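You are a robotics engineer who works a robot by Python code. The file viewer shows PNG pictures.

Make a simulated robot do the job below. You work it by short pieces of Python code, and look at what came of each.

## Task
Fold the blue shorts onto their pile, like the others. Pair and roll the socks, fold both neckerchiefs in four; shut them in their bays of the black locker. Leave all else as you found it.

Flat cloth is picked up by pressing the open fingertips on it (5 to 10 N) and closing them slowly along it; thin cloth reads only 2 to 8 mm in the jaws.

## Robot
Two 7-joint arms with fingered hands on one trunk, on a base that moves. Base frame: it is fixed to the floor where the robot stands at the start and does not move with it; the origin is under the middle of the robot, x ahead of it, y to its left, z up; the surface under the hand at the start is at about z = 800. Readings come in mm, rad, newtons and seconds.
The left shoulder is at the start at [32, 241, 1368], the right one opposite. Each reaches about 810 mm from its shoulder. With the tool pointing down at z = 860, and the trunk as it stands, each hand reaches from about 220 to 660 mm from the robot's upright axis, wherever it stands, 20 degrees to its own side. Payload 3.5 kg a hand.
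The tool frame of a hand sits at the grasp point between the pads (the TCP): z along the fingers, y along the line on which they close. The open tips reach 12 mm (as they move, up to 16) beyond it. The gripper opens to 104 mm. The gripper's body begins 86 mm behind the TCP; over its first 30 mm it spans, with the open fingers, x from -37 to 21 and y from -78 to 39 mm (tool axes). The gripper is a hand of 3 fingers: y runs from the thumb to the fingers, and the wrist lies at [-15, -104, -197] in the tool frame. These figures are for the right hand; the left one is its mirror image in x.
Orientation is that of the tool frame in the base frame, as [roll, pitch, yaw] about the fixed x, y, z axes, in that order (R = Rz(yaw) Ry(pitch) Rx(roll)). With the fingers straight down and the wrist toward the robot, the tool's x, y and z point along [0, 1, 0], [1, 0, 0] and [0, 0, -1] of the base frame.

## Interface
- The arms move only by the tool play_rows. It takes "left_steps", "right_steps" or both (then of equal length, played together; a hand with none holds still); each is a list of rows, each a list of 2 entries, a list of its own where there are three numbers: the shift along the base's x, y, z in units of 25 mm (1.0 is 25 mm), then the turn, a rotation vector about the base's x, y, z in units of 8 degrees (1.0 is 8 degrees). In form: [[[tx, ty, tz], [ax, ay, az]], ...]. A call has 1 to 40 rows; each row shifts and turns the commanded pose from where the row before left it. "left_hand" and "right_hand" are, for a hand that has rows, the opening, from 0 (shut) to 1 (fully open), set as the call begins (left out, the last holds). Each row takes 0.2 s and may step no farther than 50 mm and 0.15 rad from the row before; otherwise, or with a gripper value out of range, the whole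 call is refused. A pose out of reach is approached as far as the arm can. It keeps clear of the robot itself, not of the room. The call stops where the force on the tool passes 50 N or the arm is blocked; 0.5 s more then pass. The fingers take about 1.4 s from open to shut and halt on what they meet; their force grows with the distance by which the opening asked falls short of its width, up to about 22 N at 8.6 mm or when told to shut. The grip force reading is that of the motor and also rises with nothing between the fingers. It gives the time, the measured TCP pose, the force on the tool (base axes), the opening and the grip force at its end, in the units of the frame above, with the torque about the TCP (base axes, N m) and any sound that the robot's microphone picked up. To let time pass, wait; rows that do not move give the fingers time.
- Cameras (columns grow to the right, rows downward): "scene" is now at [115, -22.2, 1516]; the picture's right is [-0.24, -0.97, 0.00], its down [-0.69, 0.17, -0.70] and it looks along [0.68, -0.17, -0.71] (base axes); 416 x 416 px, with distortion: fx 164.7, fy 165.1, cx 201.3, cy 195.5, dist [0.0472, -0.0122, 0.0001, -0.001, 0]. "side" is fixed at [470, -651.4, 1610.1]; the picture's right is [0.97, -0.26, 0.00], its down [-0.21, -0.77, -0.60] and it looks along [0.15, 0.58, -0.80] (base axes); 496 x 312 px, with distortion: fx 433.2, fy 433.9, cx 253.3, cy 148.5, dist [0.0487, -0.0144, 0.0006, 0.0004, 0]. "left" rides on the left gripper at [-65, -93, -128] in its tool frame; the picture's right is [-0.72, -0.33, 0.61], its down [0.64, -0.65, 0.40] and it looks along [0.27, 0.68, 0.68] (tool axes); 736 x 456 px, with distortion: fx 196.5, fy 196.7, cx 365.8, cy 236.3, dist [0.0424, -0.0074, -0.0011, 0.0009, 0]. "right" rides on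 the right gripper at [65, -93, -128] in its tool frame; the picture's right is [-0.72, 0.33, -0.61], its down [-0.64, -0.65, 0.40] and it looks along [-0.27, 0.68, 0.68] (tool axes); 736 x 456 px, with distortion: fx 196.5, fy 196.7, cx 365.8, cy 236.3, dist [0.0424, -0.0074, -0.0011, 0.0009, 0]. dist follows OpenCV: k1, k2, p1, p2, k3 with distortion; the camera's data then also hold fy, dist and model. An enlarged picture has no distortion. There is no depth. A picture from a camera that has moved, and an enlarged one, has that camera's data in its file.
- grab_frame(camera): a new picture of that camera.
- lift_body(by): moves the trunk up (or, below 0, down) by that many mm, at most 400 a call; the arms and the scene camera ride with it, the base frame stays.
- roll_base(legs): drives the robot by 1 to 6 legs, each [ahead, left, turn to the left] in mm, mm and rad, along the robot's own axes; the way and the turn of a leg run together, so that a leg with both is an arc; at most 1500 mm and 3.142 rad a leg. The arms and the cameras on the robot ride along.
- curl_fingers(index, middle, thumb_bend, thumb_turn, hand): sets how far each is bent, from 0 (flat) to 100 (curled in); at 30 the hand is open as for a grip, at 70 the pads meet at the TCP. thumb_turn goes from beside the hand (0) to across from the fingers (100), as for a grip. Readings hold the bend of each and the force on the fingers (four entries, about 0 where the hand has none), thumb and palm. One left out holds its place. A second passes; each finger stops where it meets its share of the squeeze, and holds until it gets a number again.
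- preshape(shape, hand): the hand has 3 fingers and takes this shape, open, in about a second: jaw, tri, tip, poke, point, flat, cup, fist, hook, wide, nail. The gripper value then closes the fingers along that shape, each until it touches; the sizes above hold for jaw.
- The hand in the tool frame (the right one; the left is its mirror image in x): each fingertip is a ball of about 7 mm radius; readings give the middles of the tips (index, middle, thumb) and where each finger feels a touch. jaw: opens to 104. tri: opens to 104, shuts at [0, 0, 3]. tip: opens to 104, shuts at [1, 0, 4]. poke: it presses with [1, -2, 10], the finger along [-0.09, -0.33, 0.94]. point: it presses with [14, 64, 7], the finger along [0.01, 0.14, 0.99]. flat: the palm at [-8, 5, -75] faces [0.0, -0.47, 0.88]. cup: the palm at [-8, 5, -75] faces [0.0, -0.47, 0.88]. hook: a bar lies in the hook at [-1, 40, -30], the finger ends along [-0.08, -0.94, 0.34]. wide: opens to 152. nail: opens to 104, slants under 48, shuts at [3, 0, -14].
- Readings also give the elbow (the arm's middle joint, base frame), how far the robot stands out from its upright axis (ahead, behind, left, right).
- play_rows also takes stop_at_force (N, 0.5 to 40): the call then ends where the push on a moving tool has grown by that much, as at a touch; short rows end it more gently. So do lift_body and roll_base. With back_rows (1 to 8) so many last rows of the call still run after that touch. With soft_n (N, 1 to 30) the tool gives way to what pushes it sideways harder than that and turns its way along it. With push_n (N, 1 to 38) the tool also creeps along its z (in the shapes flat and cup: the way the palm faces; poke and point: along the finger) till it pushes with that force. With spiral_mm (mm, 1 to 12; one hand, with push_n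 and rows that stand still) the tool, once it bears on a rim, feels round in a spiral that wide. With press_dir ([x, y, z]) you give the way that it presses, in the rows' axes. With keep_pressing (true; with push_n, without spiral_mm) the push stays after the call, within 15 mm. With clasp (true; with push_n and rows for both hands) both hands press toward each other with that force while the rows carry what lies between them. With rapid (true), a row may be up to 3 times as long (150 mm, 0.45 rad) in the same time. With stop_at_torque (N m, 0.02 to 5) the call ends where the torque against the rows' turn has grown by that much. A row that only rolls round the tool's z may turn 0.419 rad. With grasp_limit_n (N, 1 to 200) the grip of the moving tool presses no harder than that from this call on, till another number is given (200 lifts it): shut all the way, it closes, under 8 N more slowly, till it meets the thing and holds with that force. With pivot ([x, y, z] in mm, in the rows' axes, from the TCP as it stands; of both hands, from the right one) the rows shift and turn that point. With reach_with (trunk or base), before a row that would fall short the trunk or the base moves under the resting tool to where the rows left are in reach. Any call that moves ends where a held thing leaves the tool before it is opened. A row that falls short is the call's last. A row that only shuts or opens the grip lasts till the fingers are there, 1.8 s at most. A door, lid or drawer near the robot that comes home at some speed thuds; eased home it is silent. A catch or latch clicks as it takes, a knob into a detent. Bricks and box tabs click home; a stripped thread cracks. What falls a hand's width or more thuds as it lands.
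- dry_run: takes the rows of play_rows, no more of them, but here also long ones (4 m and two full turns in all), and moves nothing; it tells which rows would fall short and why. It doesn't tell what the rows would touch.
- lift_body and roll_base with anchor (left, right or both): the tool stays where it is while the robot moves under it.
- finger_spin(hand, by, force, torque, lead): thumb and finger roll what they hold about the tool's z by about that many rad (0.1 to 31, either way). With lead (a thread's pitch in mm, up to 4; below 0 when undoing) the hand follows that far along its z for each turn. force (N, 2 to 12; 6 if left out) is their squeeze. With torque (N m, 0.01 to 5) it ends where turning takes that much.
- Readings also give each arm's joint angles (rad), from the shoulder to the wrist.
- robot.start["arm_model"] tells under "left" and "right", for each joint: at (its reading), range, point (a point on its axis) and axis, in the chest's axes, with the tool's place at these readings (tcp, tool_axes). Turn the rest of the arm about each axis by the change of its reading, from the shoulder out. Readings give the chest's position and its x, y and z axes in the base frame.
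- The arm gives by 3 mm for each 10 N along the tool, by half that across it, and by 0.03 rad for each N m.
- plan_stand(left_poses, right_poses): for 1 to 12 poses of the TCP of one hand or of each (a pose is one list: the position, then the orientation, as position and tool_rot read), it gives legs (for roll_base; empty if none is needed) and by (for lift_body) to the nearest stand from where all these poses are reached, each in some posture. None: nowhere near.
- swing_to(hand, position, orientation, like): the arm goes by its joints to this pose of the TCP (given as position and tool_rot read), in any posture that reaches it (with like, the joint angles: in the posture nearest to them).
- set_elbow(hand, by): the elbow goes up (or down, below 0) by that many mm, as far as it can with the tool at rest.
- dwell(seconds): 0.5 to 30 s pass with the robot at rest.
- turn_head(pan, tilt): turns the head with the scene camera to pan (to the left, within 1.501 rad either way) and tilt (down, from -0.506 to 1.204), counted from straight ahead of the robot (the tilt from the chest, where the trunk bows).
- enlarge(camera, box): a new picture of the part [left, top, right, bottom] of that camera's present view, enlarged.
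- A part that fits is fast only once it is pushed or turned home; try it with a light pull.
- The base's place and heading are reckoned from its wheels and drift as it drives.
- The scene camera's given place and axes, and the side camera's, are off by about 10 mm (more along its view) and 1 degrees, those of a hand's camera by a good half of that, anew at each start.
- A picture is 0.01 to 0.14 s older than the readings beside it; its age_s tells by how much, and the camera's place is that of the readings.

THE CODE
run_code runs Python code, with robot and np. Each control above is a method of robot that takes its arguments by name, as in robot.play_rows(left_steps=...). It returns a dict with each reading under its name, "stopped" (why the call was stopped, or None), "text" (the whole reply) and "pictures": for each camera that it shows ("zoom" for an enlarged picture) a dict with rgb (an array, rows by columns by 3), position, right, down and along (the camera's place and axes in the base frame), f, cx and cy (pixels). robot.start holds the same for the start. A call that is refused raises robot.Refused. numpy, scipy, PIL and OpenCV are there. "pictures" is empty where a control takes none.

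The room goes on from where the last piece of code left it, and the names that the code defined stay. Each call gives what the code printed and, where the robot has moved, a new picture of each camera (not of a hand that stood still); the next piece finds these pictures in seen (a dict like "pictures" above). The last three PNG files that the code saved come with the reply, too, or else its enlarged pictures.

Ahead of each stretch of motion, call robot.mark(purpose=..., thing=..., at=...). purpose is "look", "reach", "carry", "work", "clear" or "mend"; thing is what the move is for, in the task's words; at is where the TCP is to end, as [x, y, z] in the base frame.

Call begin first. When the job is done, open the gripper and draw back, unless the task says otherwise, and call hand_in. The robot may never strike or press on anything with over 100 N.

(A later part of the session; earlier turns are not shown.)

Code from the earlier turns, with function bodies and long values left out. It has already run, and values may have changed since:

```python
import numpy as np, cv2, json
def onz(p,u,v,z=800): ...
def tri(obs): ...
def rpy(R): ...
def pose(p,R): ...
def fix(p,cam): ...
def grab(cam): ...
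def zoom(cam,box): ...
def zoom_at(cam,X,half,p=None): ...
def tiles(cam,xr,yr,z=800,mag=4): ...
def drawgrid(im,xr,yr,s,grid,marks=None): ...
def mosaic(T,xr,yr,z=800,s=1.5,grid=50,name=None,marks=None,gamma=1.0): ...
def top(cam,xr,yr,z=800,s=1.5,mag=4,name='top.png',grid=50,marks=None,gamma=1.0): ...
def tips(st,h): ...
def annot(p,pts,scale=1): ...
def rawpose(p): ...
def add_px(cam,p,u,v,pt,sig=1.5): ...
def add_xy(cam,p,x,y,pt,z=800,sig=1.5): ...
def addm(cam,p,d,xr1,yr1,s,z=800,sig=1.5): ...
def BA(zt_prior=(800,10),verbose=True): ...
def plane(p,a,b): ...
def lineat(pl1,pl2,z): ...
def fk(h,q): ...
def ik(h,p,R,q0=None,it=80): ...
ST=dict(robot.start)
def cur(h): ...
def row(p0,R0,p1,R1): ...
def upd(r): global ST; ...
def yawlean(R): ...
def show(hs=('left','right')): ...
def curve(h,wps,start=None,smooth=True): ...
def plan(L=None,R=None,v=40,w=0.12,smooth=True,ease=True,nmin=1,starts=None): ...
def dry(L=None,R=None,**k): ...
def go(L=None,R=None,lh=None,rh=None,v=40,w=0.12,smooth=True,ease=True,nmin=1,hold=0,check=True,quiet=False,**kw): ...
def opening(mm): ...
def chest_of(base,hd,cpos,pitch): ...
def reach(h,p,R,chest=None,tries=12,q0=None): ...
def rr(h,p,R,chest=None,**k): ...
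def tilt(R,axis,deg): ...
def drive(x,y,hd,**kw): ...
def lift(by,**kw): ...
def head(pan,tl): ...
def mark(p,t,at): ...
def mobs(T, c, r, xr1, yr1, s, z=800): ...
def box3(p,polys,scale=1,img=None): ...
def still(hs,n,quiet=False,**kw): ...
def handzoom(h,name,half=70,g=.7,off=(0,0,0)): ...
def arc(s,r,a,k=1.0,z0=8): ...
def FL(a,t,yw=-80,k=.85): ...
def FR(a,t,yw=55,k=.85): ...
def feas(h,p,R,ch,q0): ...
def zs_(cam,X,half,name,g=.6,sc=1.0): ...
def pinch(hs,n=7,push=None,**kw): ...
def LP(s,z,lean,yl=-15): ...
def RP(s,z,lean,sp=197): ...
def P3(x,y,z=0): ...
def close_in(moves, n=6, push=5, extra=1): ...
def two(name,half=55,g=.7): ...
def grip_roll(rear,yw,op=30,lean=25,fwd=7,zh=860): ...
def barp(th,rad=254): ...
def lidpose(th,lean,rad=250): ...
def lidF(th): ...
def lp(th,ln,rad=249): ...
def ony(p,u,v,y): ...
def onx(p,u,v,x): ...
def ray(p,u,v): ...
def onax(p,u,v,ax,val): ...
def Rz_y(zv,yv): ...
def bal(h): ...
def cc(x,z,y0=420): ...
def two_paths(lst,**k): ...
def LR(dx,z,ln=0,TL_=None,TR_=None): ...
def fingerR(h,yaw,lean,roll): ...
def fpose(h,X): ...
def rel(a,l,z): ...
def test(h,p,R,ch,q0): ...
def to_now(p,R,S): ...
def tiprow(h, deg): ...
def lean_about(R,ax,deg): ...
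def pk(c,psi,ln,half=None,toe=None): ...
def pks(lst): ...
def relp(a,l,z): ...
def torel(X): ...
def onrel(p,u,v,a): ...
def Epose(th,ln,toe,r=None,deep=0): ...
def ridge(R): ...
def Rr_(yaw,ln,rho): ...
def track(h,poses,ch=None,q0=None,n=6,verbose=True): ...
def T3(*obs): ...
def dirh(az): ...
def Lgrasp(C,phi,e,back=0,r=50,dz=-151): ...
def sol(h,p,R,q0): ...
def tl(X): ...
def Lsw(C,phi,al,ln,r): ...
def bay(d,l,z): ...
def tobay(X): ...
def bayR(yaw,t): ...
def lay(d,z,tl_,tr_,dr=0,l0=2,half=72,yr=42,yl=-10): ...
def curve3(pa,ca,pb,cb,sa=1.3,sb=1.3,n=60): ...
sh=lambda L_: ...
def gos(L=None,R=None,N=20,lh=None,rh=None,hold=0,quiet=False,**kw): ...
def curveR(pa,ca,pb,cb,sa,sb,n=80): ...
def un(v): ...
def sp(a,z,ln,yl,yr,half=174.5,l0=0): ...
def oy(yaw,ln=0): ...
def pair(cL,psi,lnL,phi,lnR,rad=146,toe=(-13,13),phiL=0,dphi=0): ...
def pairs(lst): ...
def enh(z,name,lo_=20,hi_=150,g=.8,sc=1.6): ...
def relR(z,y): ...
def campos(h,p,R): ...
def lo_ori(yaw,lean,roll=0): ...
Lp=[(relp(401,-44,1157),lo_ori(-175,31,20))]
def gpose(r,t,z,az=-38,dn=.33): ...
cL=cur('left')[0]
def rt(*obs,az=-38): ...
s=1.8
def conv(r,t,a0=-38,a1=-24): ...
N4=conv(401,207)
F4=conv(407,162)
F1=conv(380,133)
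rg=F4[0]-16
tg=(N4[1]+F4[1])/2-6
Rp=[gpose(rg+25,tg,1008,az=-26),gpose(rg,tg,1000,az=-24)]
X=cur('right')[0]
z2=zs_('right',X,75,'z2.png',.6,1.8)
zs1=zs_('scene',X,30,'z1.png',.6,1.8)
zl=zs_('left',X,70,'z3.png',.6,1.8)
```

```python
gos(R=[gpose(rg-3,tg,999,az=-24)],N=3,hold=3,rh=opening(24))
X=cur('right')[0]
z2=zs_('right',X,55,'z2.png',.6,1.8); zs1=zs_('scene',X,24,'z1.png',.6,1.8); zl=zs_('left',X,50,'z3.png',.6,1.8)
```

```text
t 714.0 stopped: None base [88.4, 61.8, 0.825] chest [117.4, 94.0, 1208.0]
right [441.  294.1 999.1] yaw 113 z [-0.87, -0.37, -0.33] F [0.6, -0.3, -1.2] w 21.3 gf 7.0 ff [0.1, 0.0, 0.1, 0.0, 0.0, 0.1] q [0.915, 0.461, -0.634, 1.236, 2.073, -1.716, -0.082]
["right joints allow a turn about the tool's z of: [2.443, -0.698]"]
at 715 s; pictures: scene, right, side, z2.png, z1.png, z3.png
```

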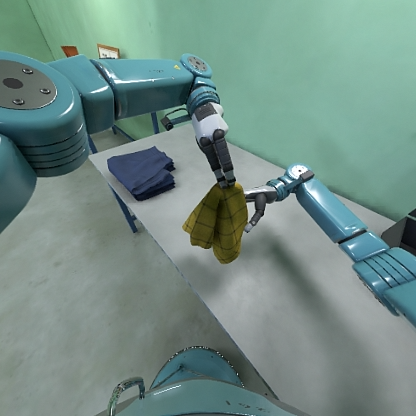

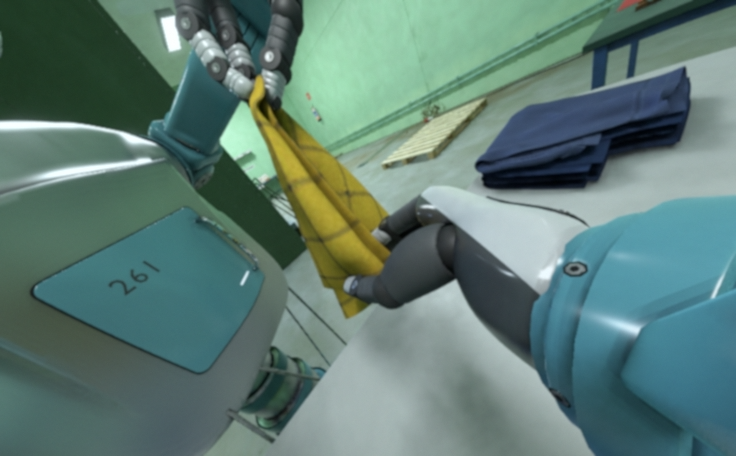

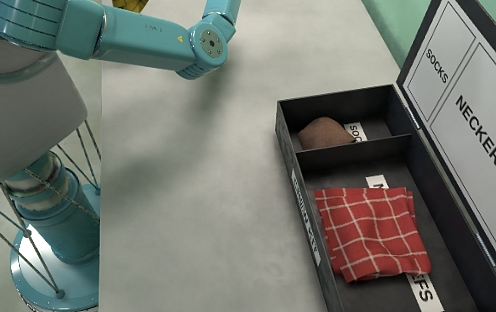

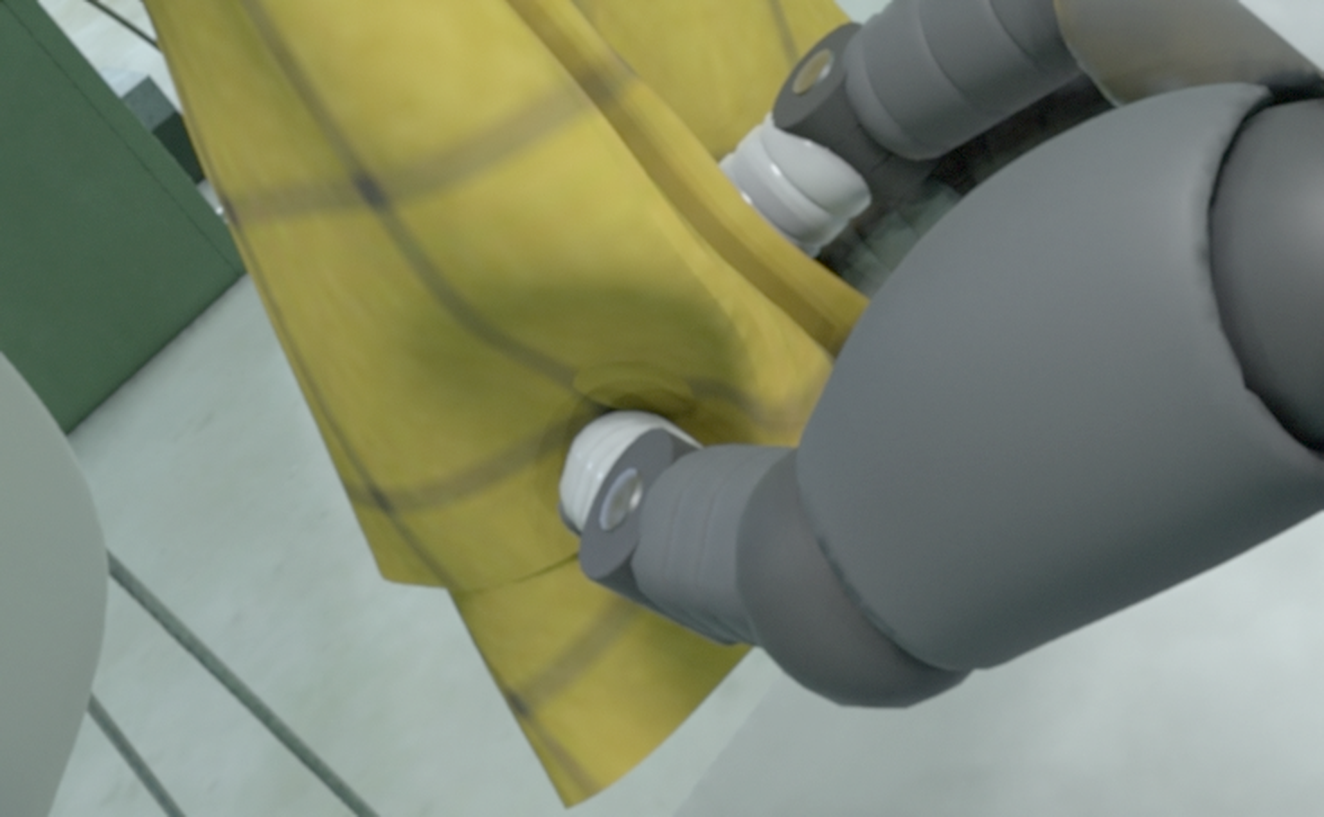

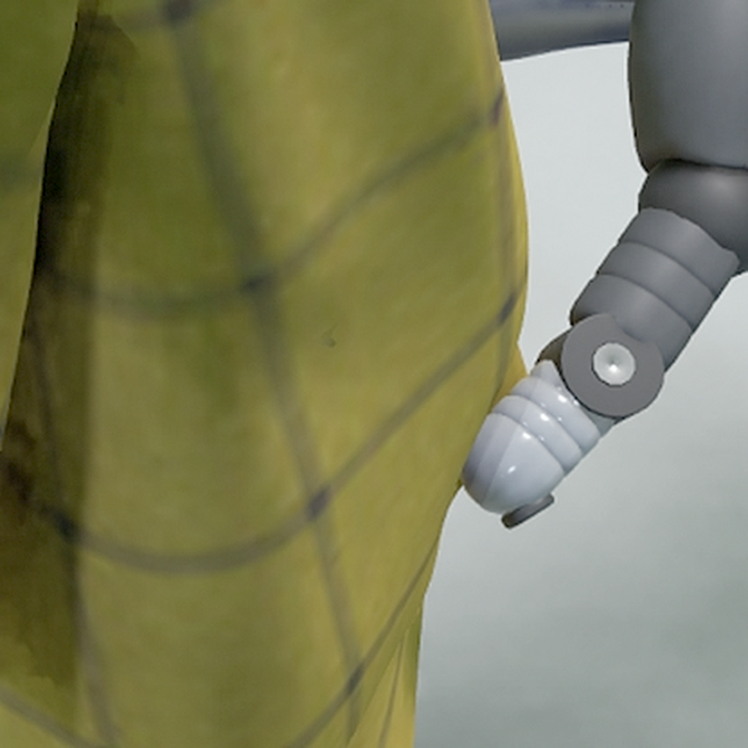

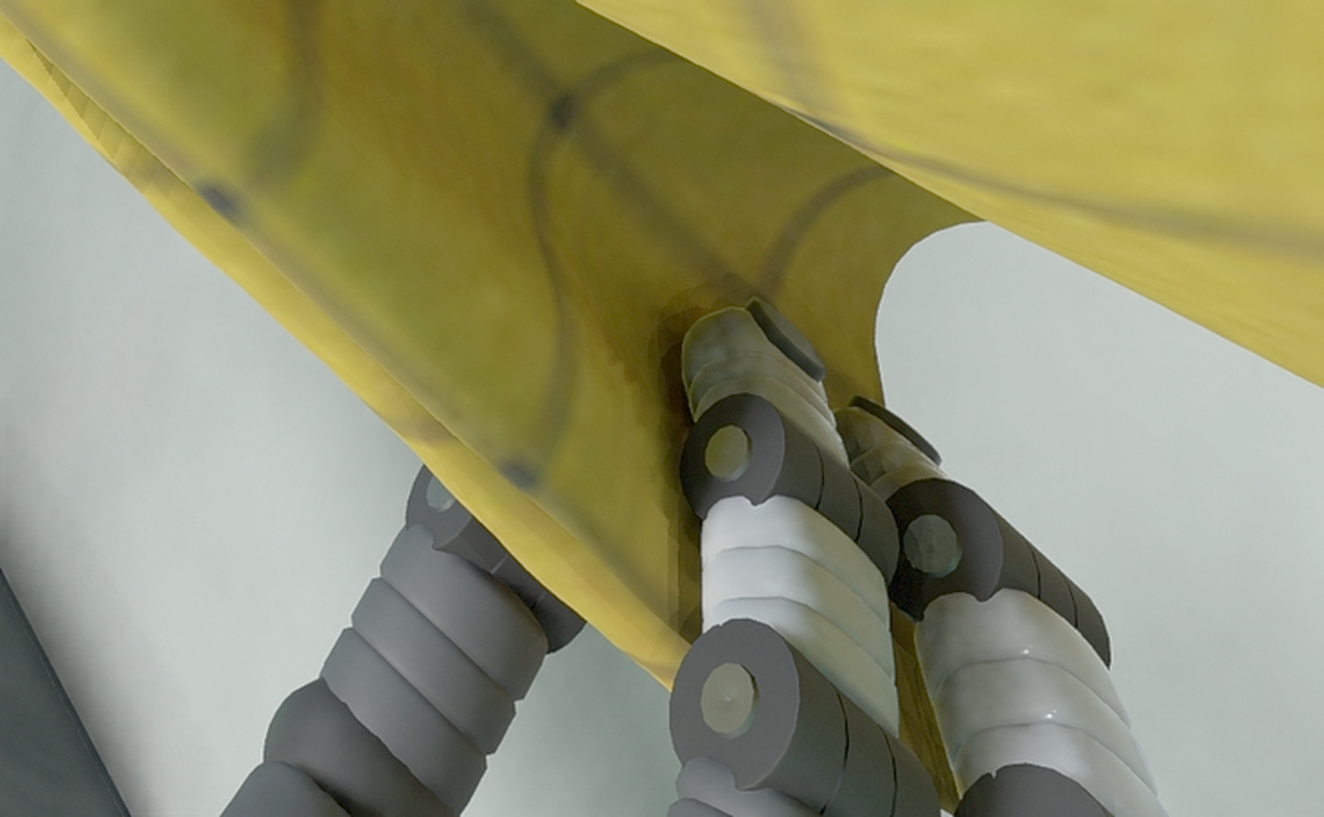

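```python
gos(R=[gpose(rg+11,tg,1001,az=-24)],N=4,hold=2)
X=cur('right')[0]
z2=zs_('right',X,55,'z2.png',.6,1.8); zl=zs_('left',X,50,'z3.png',.6,1.8)
```

```text
t 716.4 stopped: None base [88.4, 61.8, 0.825] chest [117.4, 94.0, 1208.0]
right [ 453.8  299.5 1002.4] yaw 113 z [-0.87, -0.37, -0.33] F [-0.8, -0.1, -0.1] w 14.6 gf 0.9 ff [0.1, 0.0, 0.0, 0.0, 0.0, 0.0] q [0.953, 0.445, -0.635, 1.168, 2.068, -1.745, -0.108]
["right joints allow a turn about the tool's z of: [2.269, -0.698]"]
at 716 s; pictures: scene, right, side, z2.png, z3.png
```

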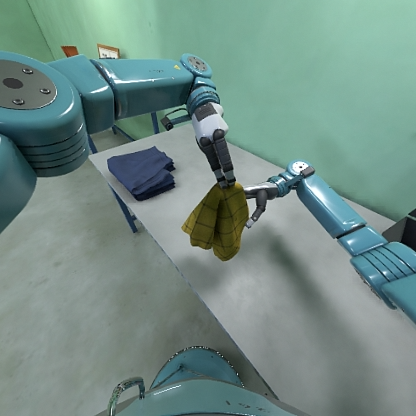

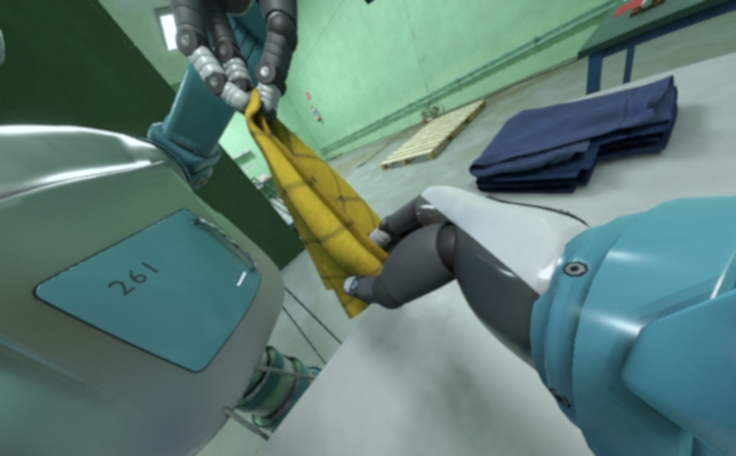

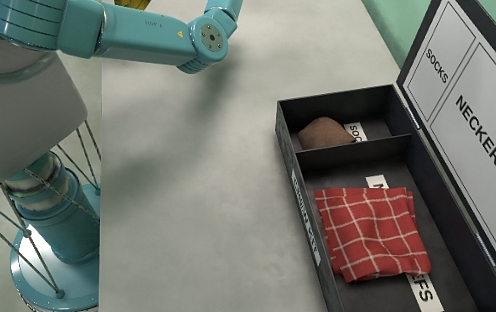

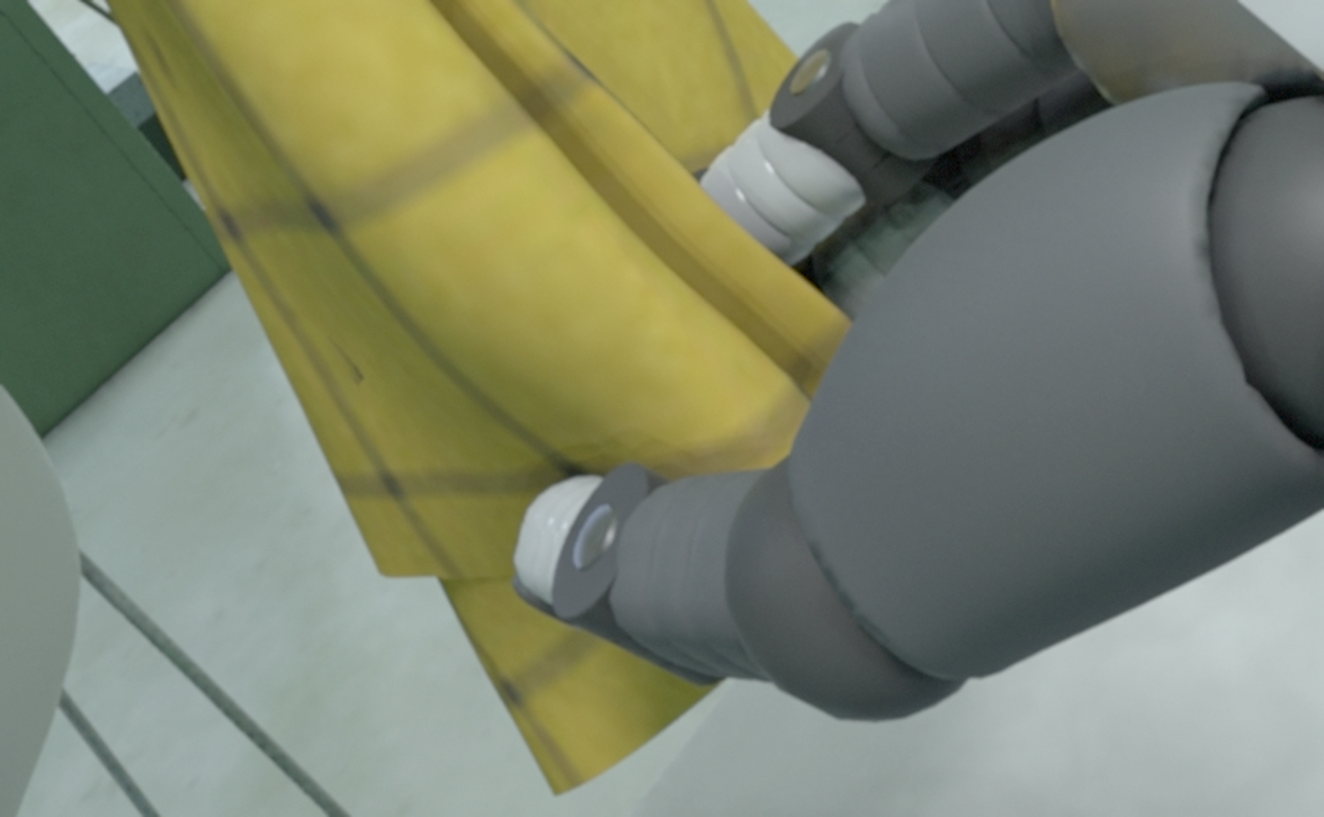

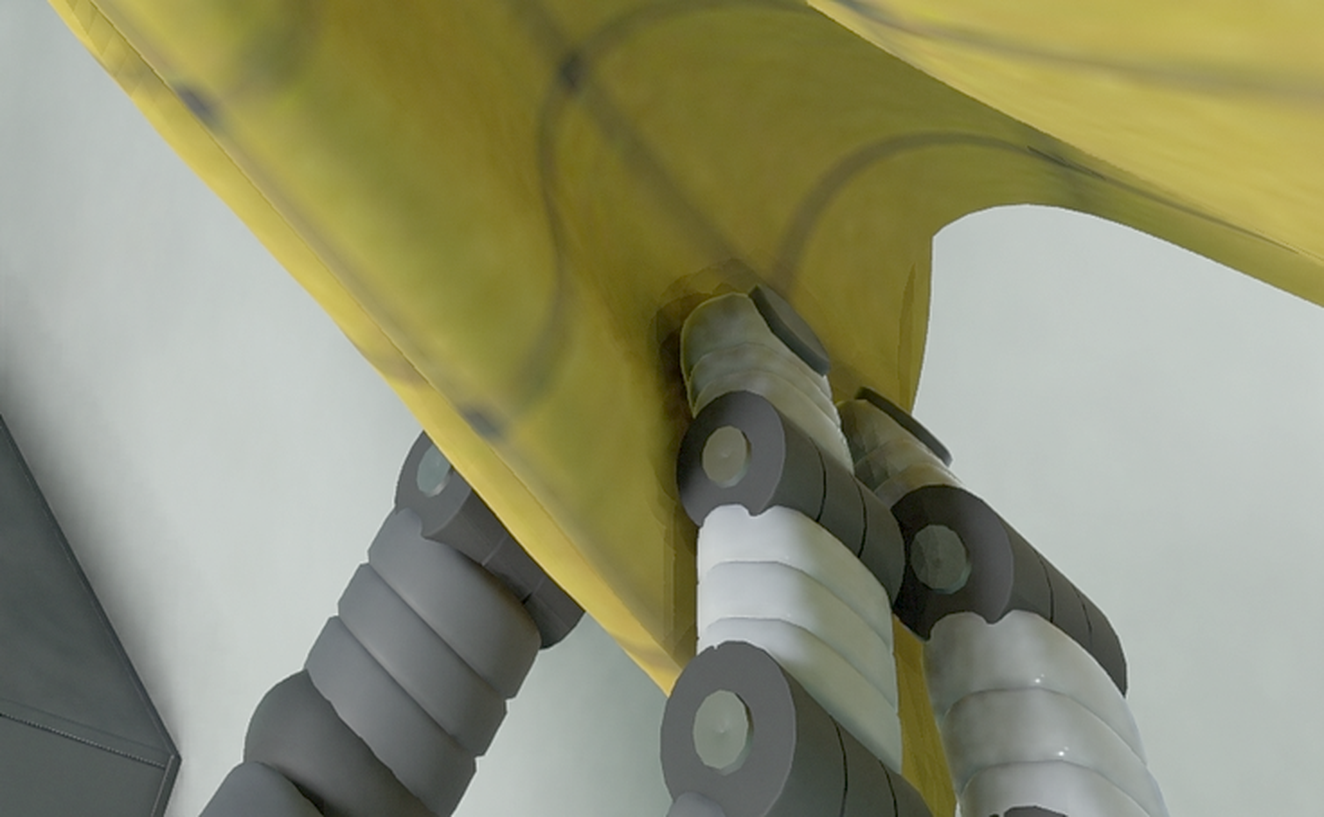

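```python
still(['right'],4,right_hand=opening(48))
X=cur('right')[0]
z2=zs_('right',X,55,'z2.png',.6,1.8); zl=zs_('left',X,50,'z3.png',.6,1.8)
```

```text
t 718.2 stopped: None base [88.4, 61.8, 0.825] chest [117.4, 94.0, 1208.0]
right [ 453.7  299.4 1002.4] yaw 113 z [-0.87, -0.37, -0.33] F [0.4, 0.3, -0.4] w 45.8 gf 0.2 ff [0.1, 0.1, 0.0, 0.1, 0.0, 0.1] q [0.953, 0.445, -0.635, 1.168, 2.068, -1.745, -0.108]
["right joints allow a turn about the tool's z of: [2.269, -0.698]"]
at 719 s; pictures: scene, right, side, z2.png, z3.png
```

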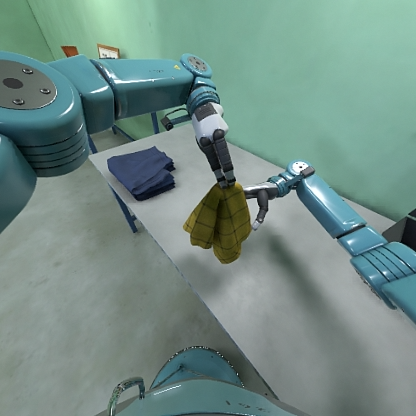

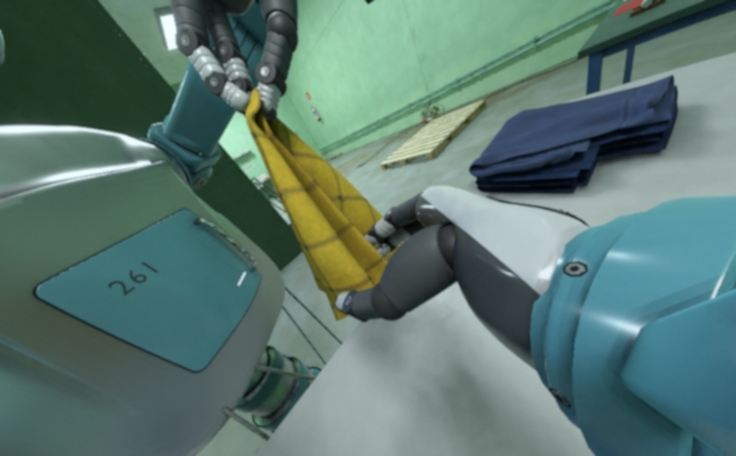

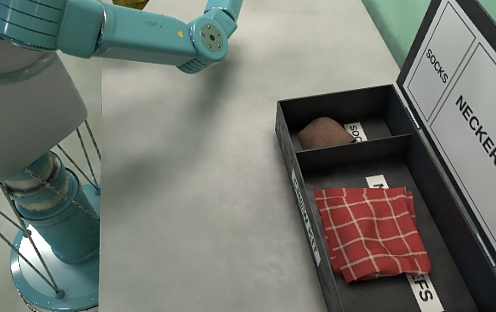

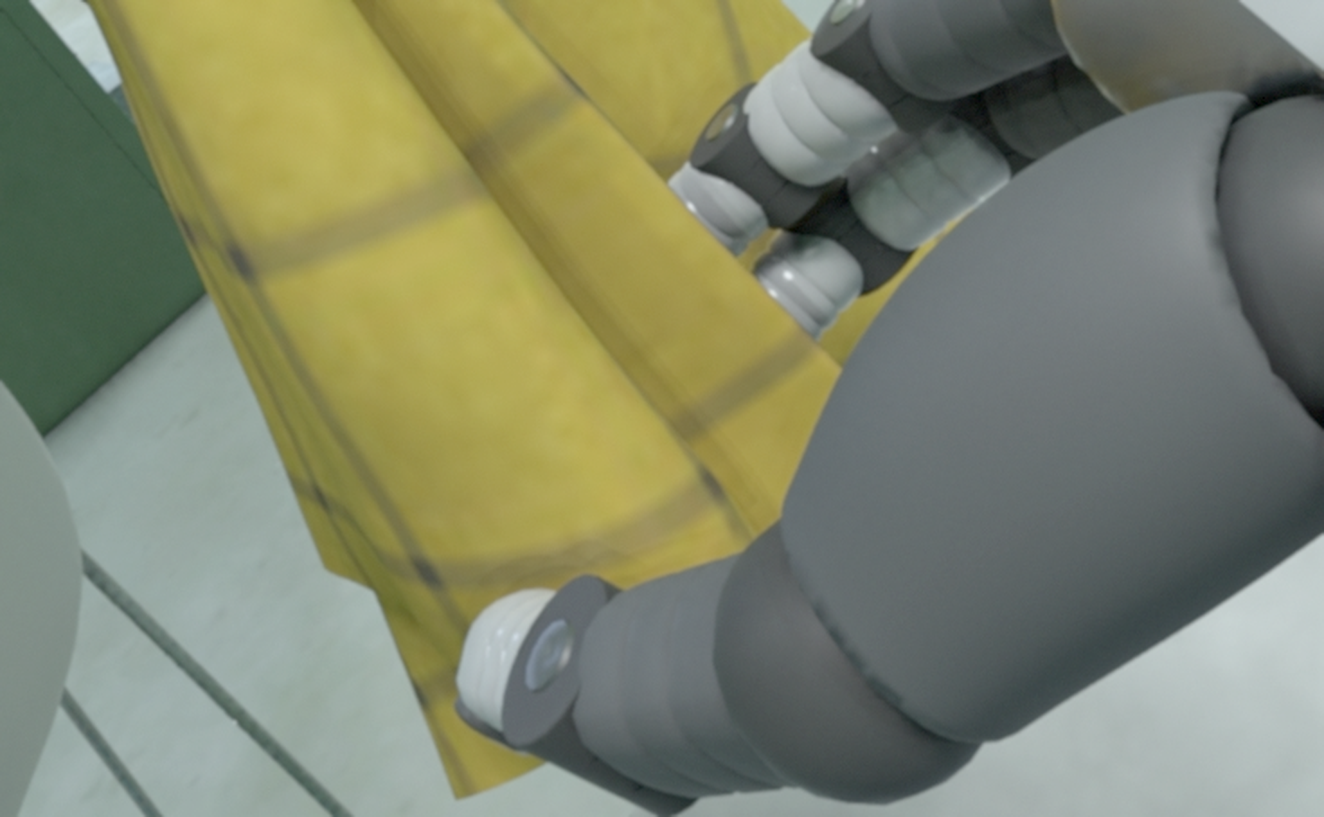

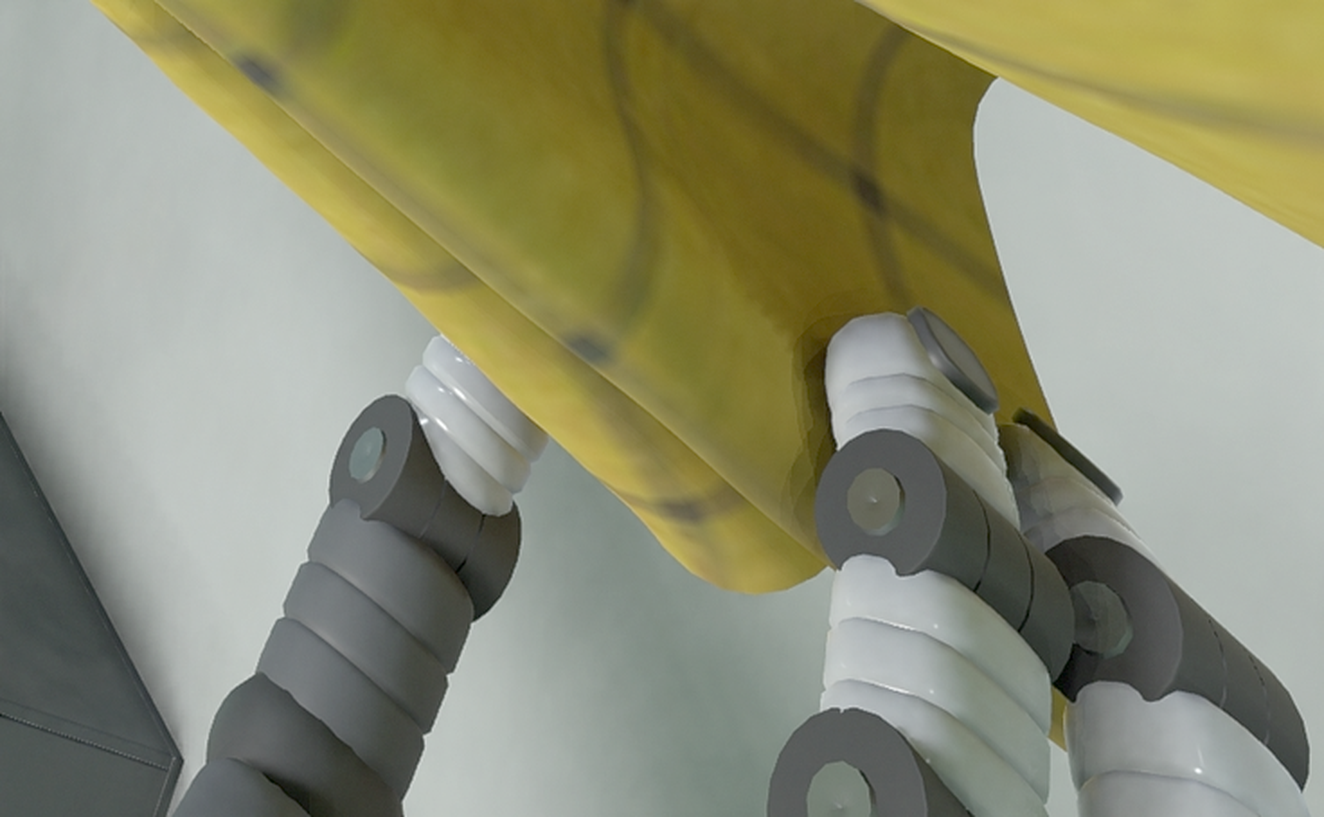

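```python
still(['right'],6,right_hand=0)
X=cur('right')[0]
z2=zs_('right',X,55,'z2.png',.6,1.8); zl=zs_('left',X,50,'z3.png',.6,1.8); zs1=zs_('scene',X,24,'z1.png',.6,1.8)
print(torel(cur('left')[0]),torel(X),np.linalg.norm(cur('left')[0]-X))
```

```text
t 720.5 stopped: None base [88.4, 61.8, 0.825] chest [117.4, 94.0, 1208.0]
right [ 453.6  299.5 1002.6] yaw 113 z [-0.87, -0.37, -0.33] F [-1.3, 0.1, 1.2] w 0.0 gf 1.1 ff [0.1, 0.1, 0.0, 0.0, 0.0, 0.0] q [0.953, 0.445, -0.635, 1.169, 2.07, -1.744, -0.106]
["right joints allow a turn about the tool's z of: [2.269, -0.698]"]
[ 400.7  -41.9 1156.6] [ 422.4 -107.  1002.6] 168.57487950462834
at 722 s; pictures: scene, right, side, z2.png, z3.png, z1.png
```

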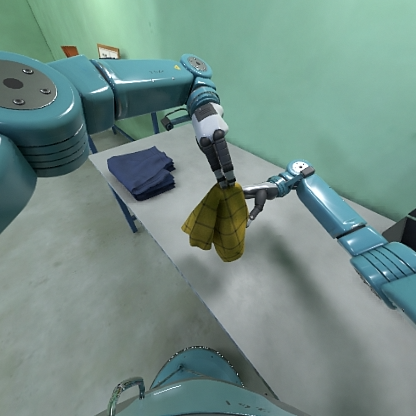

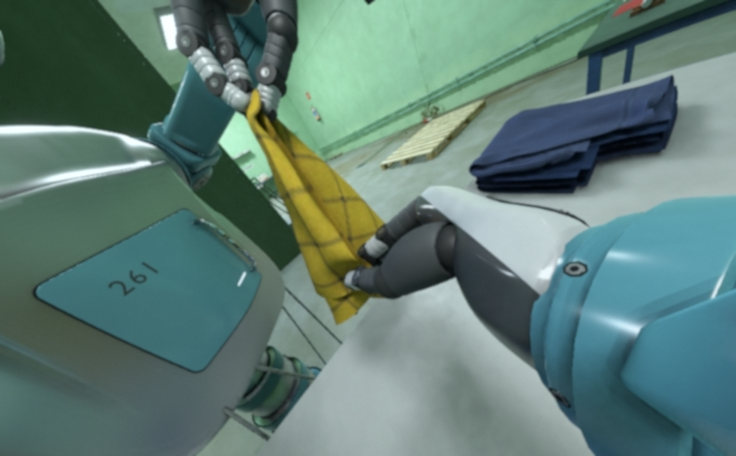

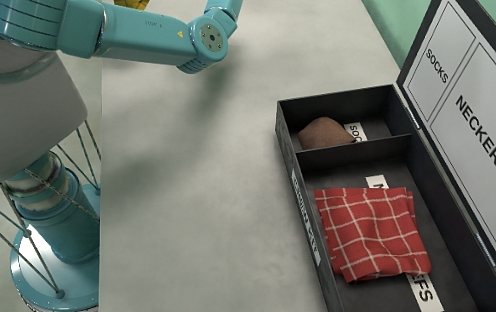

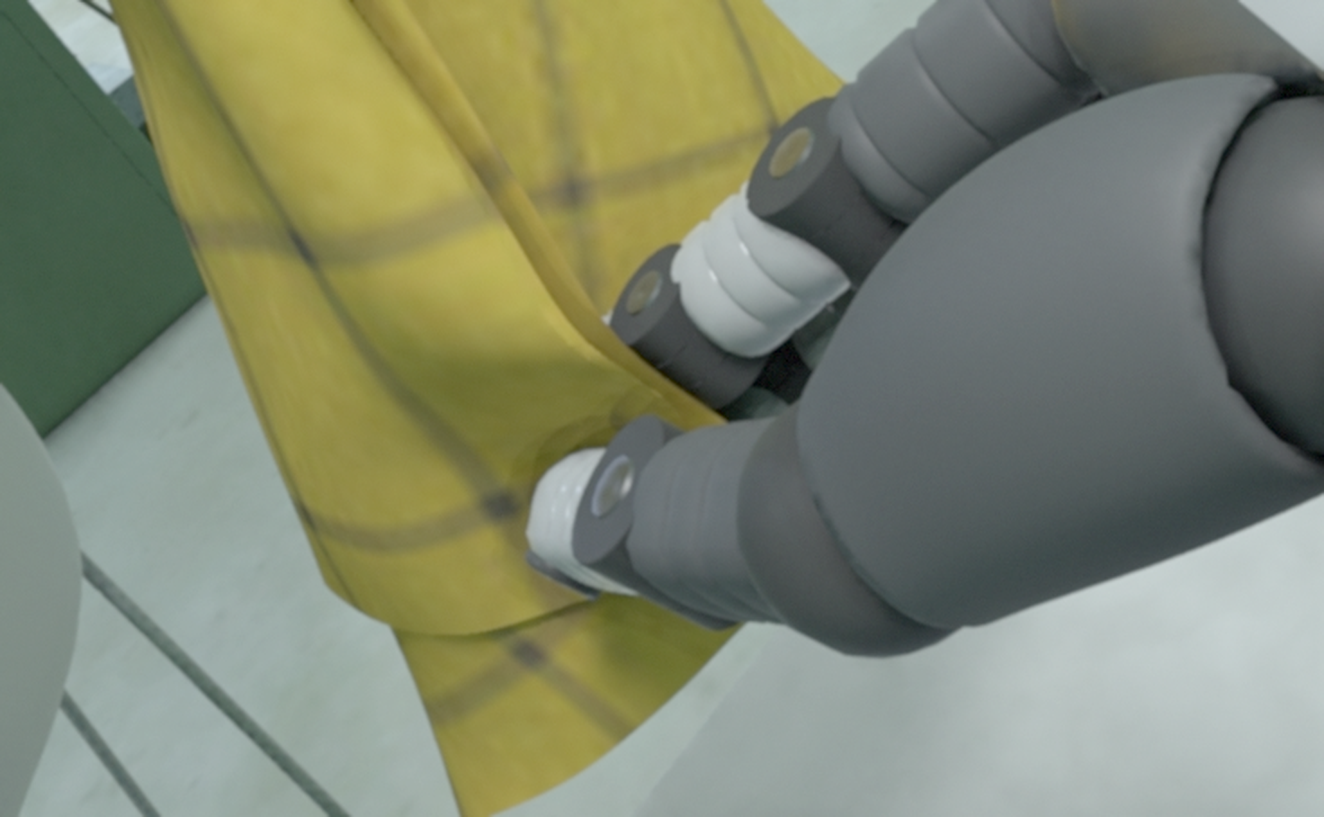

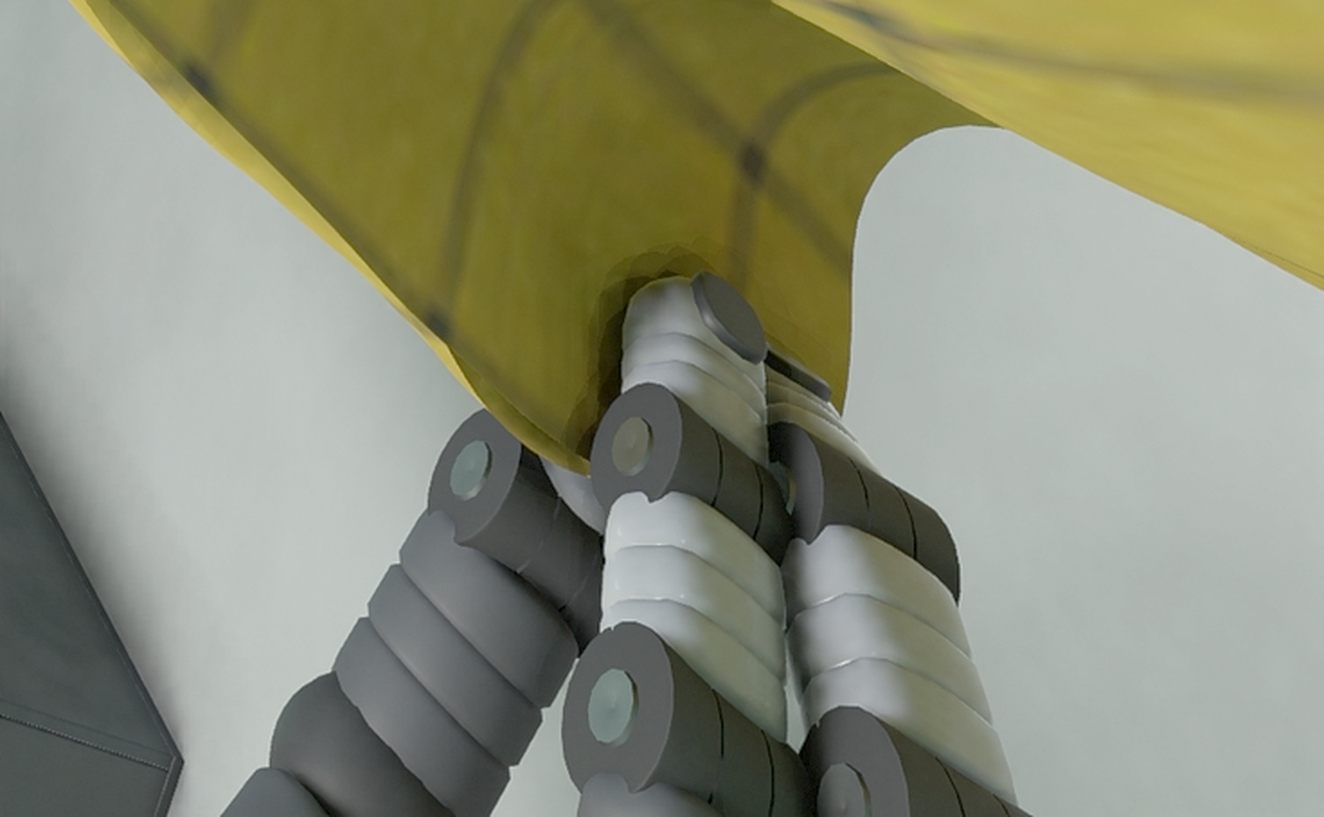

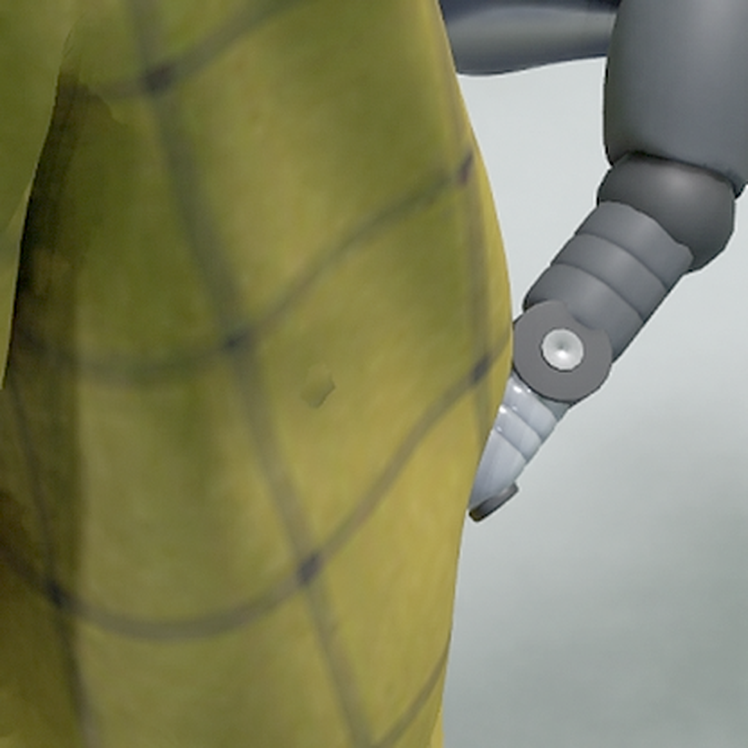

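```python
def orb(c,A,E,S):
    A,E=np.radians(A),np.radians(E); c=np.array(c,float); q=c+S*np.array([np.cos(A)*np.cos(E),np.sin(A)*np.cos(E),np.sin(E)]); return relp(*c),relp(*q)
W=[((410,-28,1160),-68,-48,162,(-148,31,14),(48,8,50)),((470,22,1150),-78,-22,157,(-118,31,7),(22,26,24)),((548,76,1130),-90,0,152,(-88,30,0),(0,45,0))]
Lp=[(orb(*w[:4])[0],lo_ori(*w[4])) for w in W]; Rp=[(orb(*w[:4])[1],lo_ori(*w[5])) for w in W]
track('left',Lp);track('right',Rp)
r=upd(robot.dwell(seconds=0.5)); print(ST['right_grip_force'],ST['right_grip_width'])
```

```text
l err 0 [2.07, 0.14, -2.05, 1.05, 0.14, 1.65, 1.11] marg 0.36 j6 elbow [349, 260, 1303]
   l err 0 [2.14, 0.4, -2.17, 1.25, 0.2, 1.29, 1.3] marg 0.39 j3 elbow [328, 338, 1315]
   l err 0 [2.18, 0.54, -2.3, 1.3, 0.25, 0.96, 1.49] marg 0.26 j3 elbow [309, 379, 1315]
   r err 0 [0.83, 0.73, -0.49, 1.72, 1.85, -1.3, 0.13] marg 0.70 j6 elbow [234, -432, 1044]
   r err 0 [0.85, 0.82, -0.55, 2.28, 0.8, -1.12, 0.94] marg 0.23 j4 elbow [226, -450, 1060]
   r err 0 [1.1, 0.4, -1.0, 2.22, -0.19, -1.66, 1.03] marg 0.29 j4 elbow [311, -333, 1057]
22.2 0.0
at 723 s; pictures: scene, side
```

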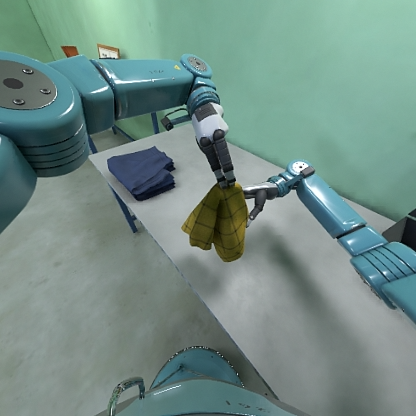

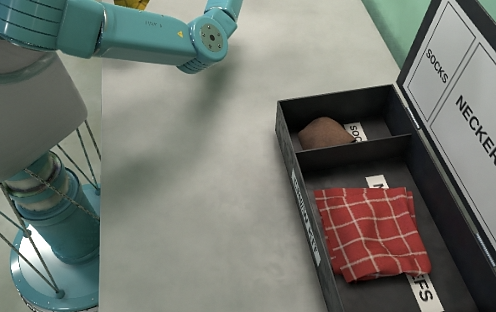

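```python
mark('work','yellow neckerchief: second fold, swing the closed edge level',Rp[-1][0])
gos(L=Lp,R=Rp,N=28,hold=3)
c=(cur('left')[0]+cur('right')[0])/2; print(torel(cur('left')[0]),torel(cur('right')[0]))
zs1=zs_('scene',c-[0,0,90],50,'z1.png',.6,1.8); z2=zs_('right',c-[0,0,90],170,'z2.png',.6,1.5); zl=zs_('left',c-[0,0,90],170,'z3.png',.6,1.5)
```

```text
t 729.2 stopped: None base [88.4, 61.8, 0.825] chest [117.4, 94.0, 1208.0]
left [ 404.3  512.5 1128.4] yaw -41 z [0.38, -0.33, -0.86] F [1.5, -0.8, -0.1] w 0.0 gf 21.2 ff [0.0, 0.1, 0.0, 0.0, 0.1, 0.1] q [2.07, 0.602, -2.087, 1.302, 0.033, 0.942, 1.614]
right [ 514.6  413.5 1129.9] yaw 47 z [0.48, 0.52, -0.71] F [-0.1, 0.9, -0.5] w 0.0 gf 22.0 ff [0.0, 0.0, 0.0, 0.0, 0.0, 0.0] q [1.093, 0.393, -0.997, 2.224, -0.19, -1.655, 1.023]
["left joints allow a turn about the tool's z of: [1.047, -1.047]", "right joints allow a turn about the tool's z of: [1.222, -4.712]"]
[ 545.4   73.8 1128.4] [ 547.5  -74.4 1129.9]
at 729 s; pictures: scene, right, left, side, z1.png, z2.png, z3.png
```

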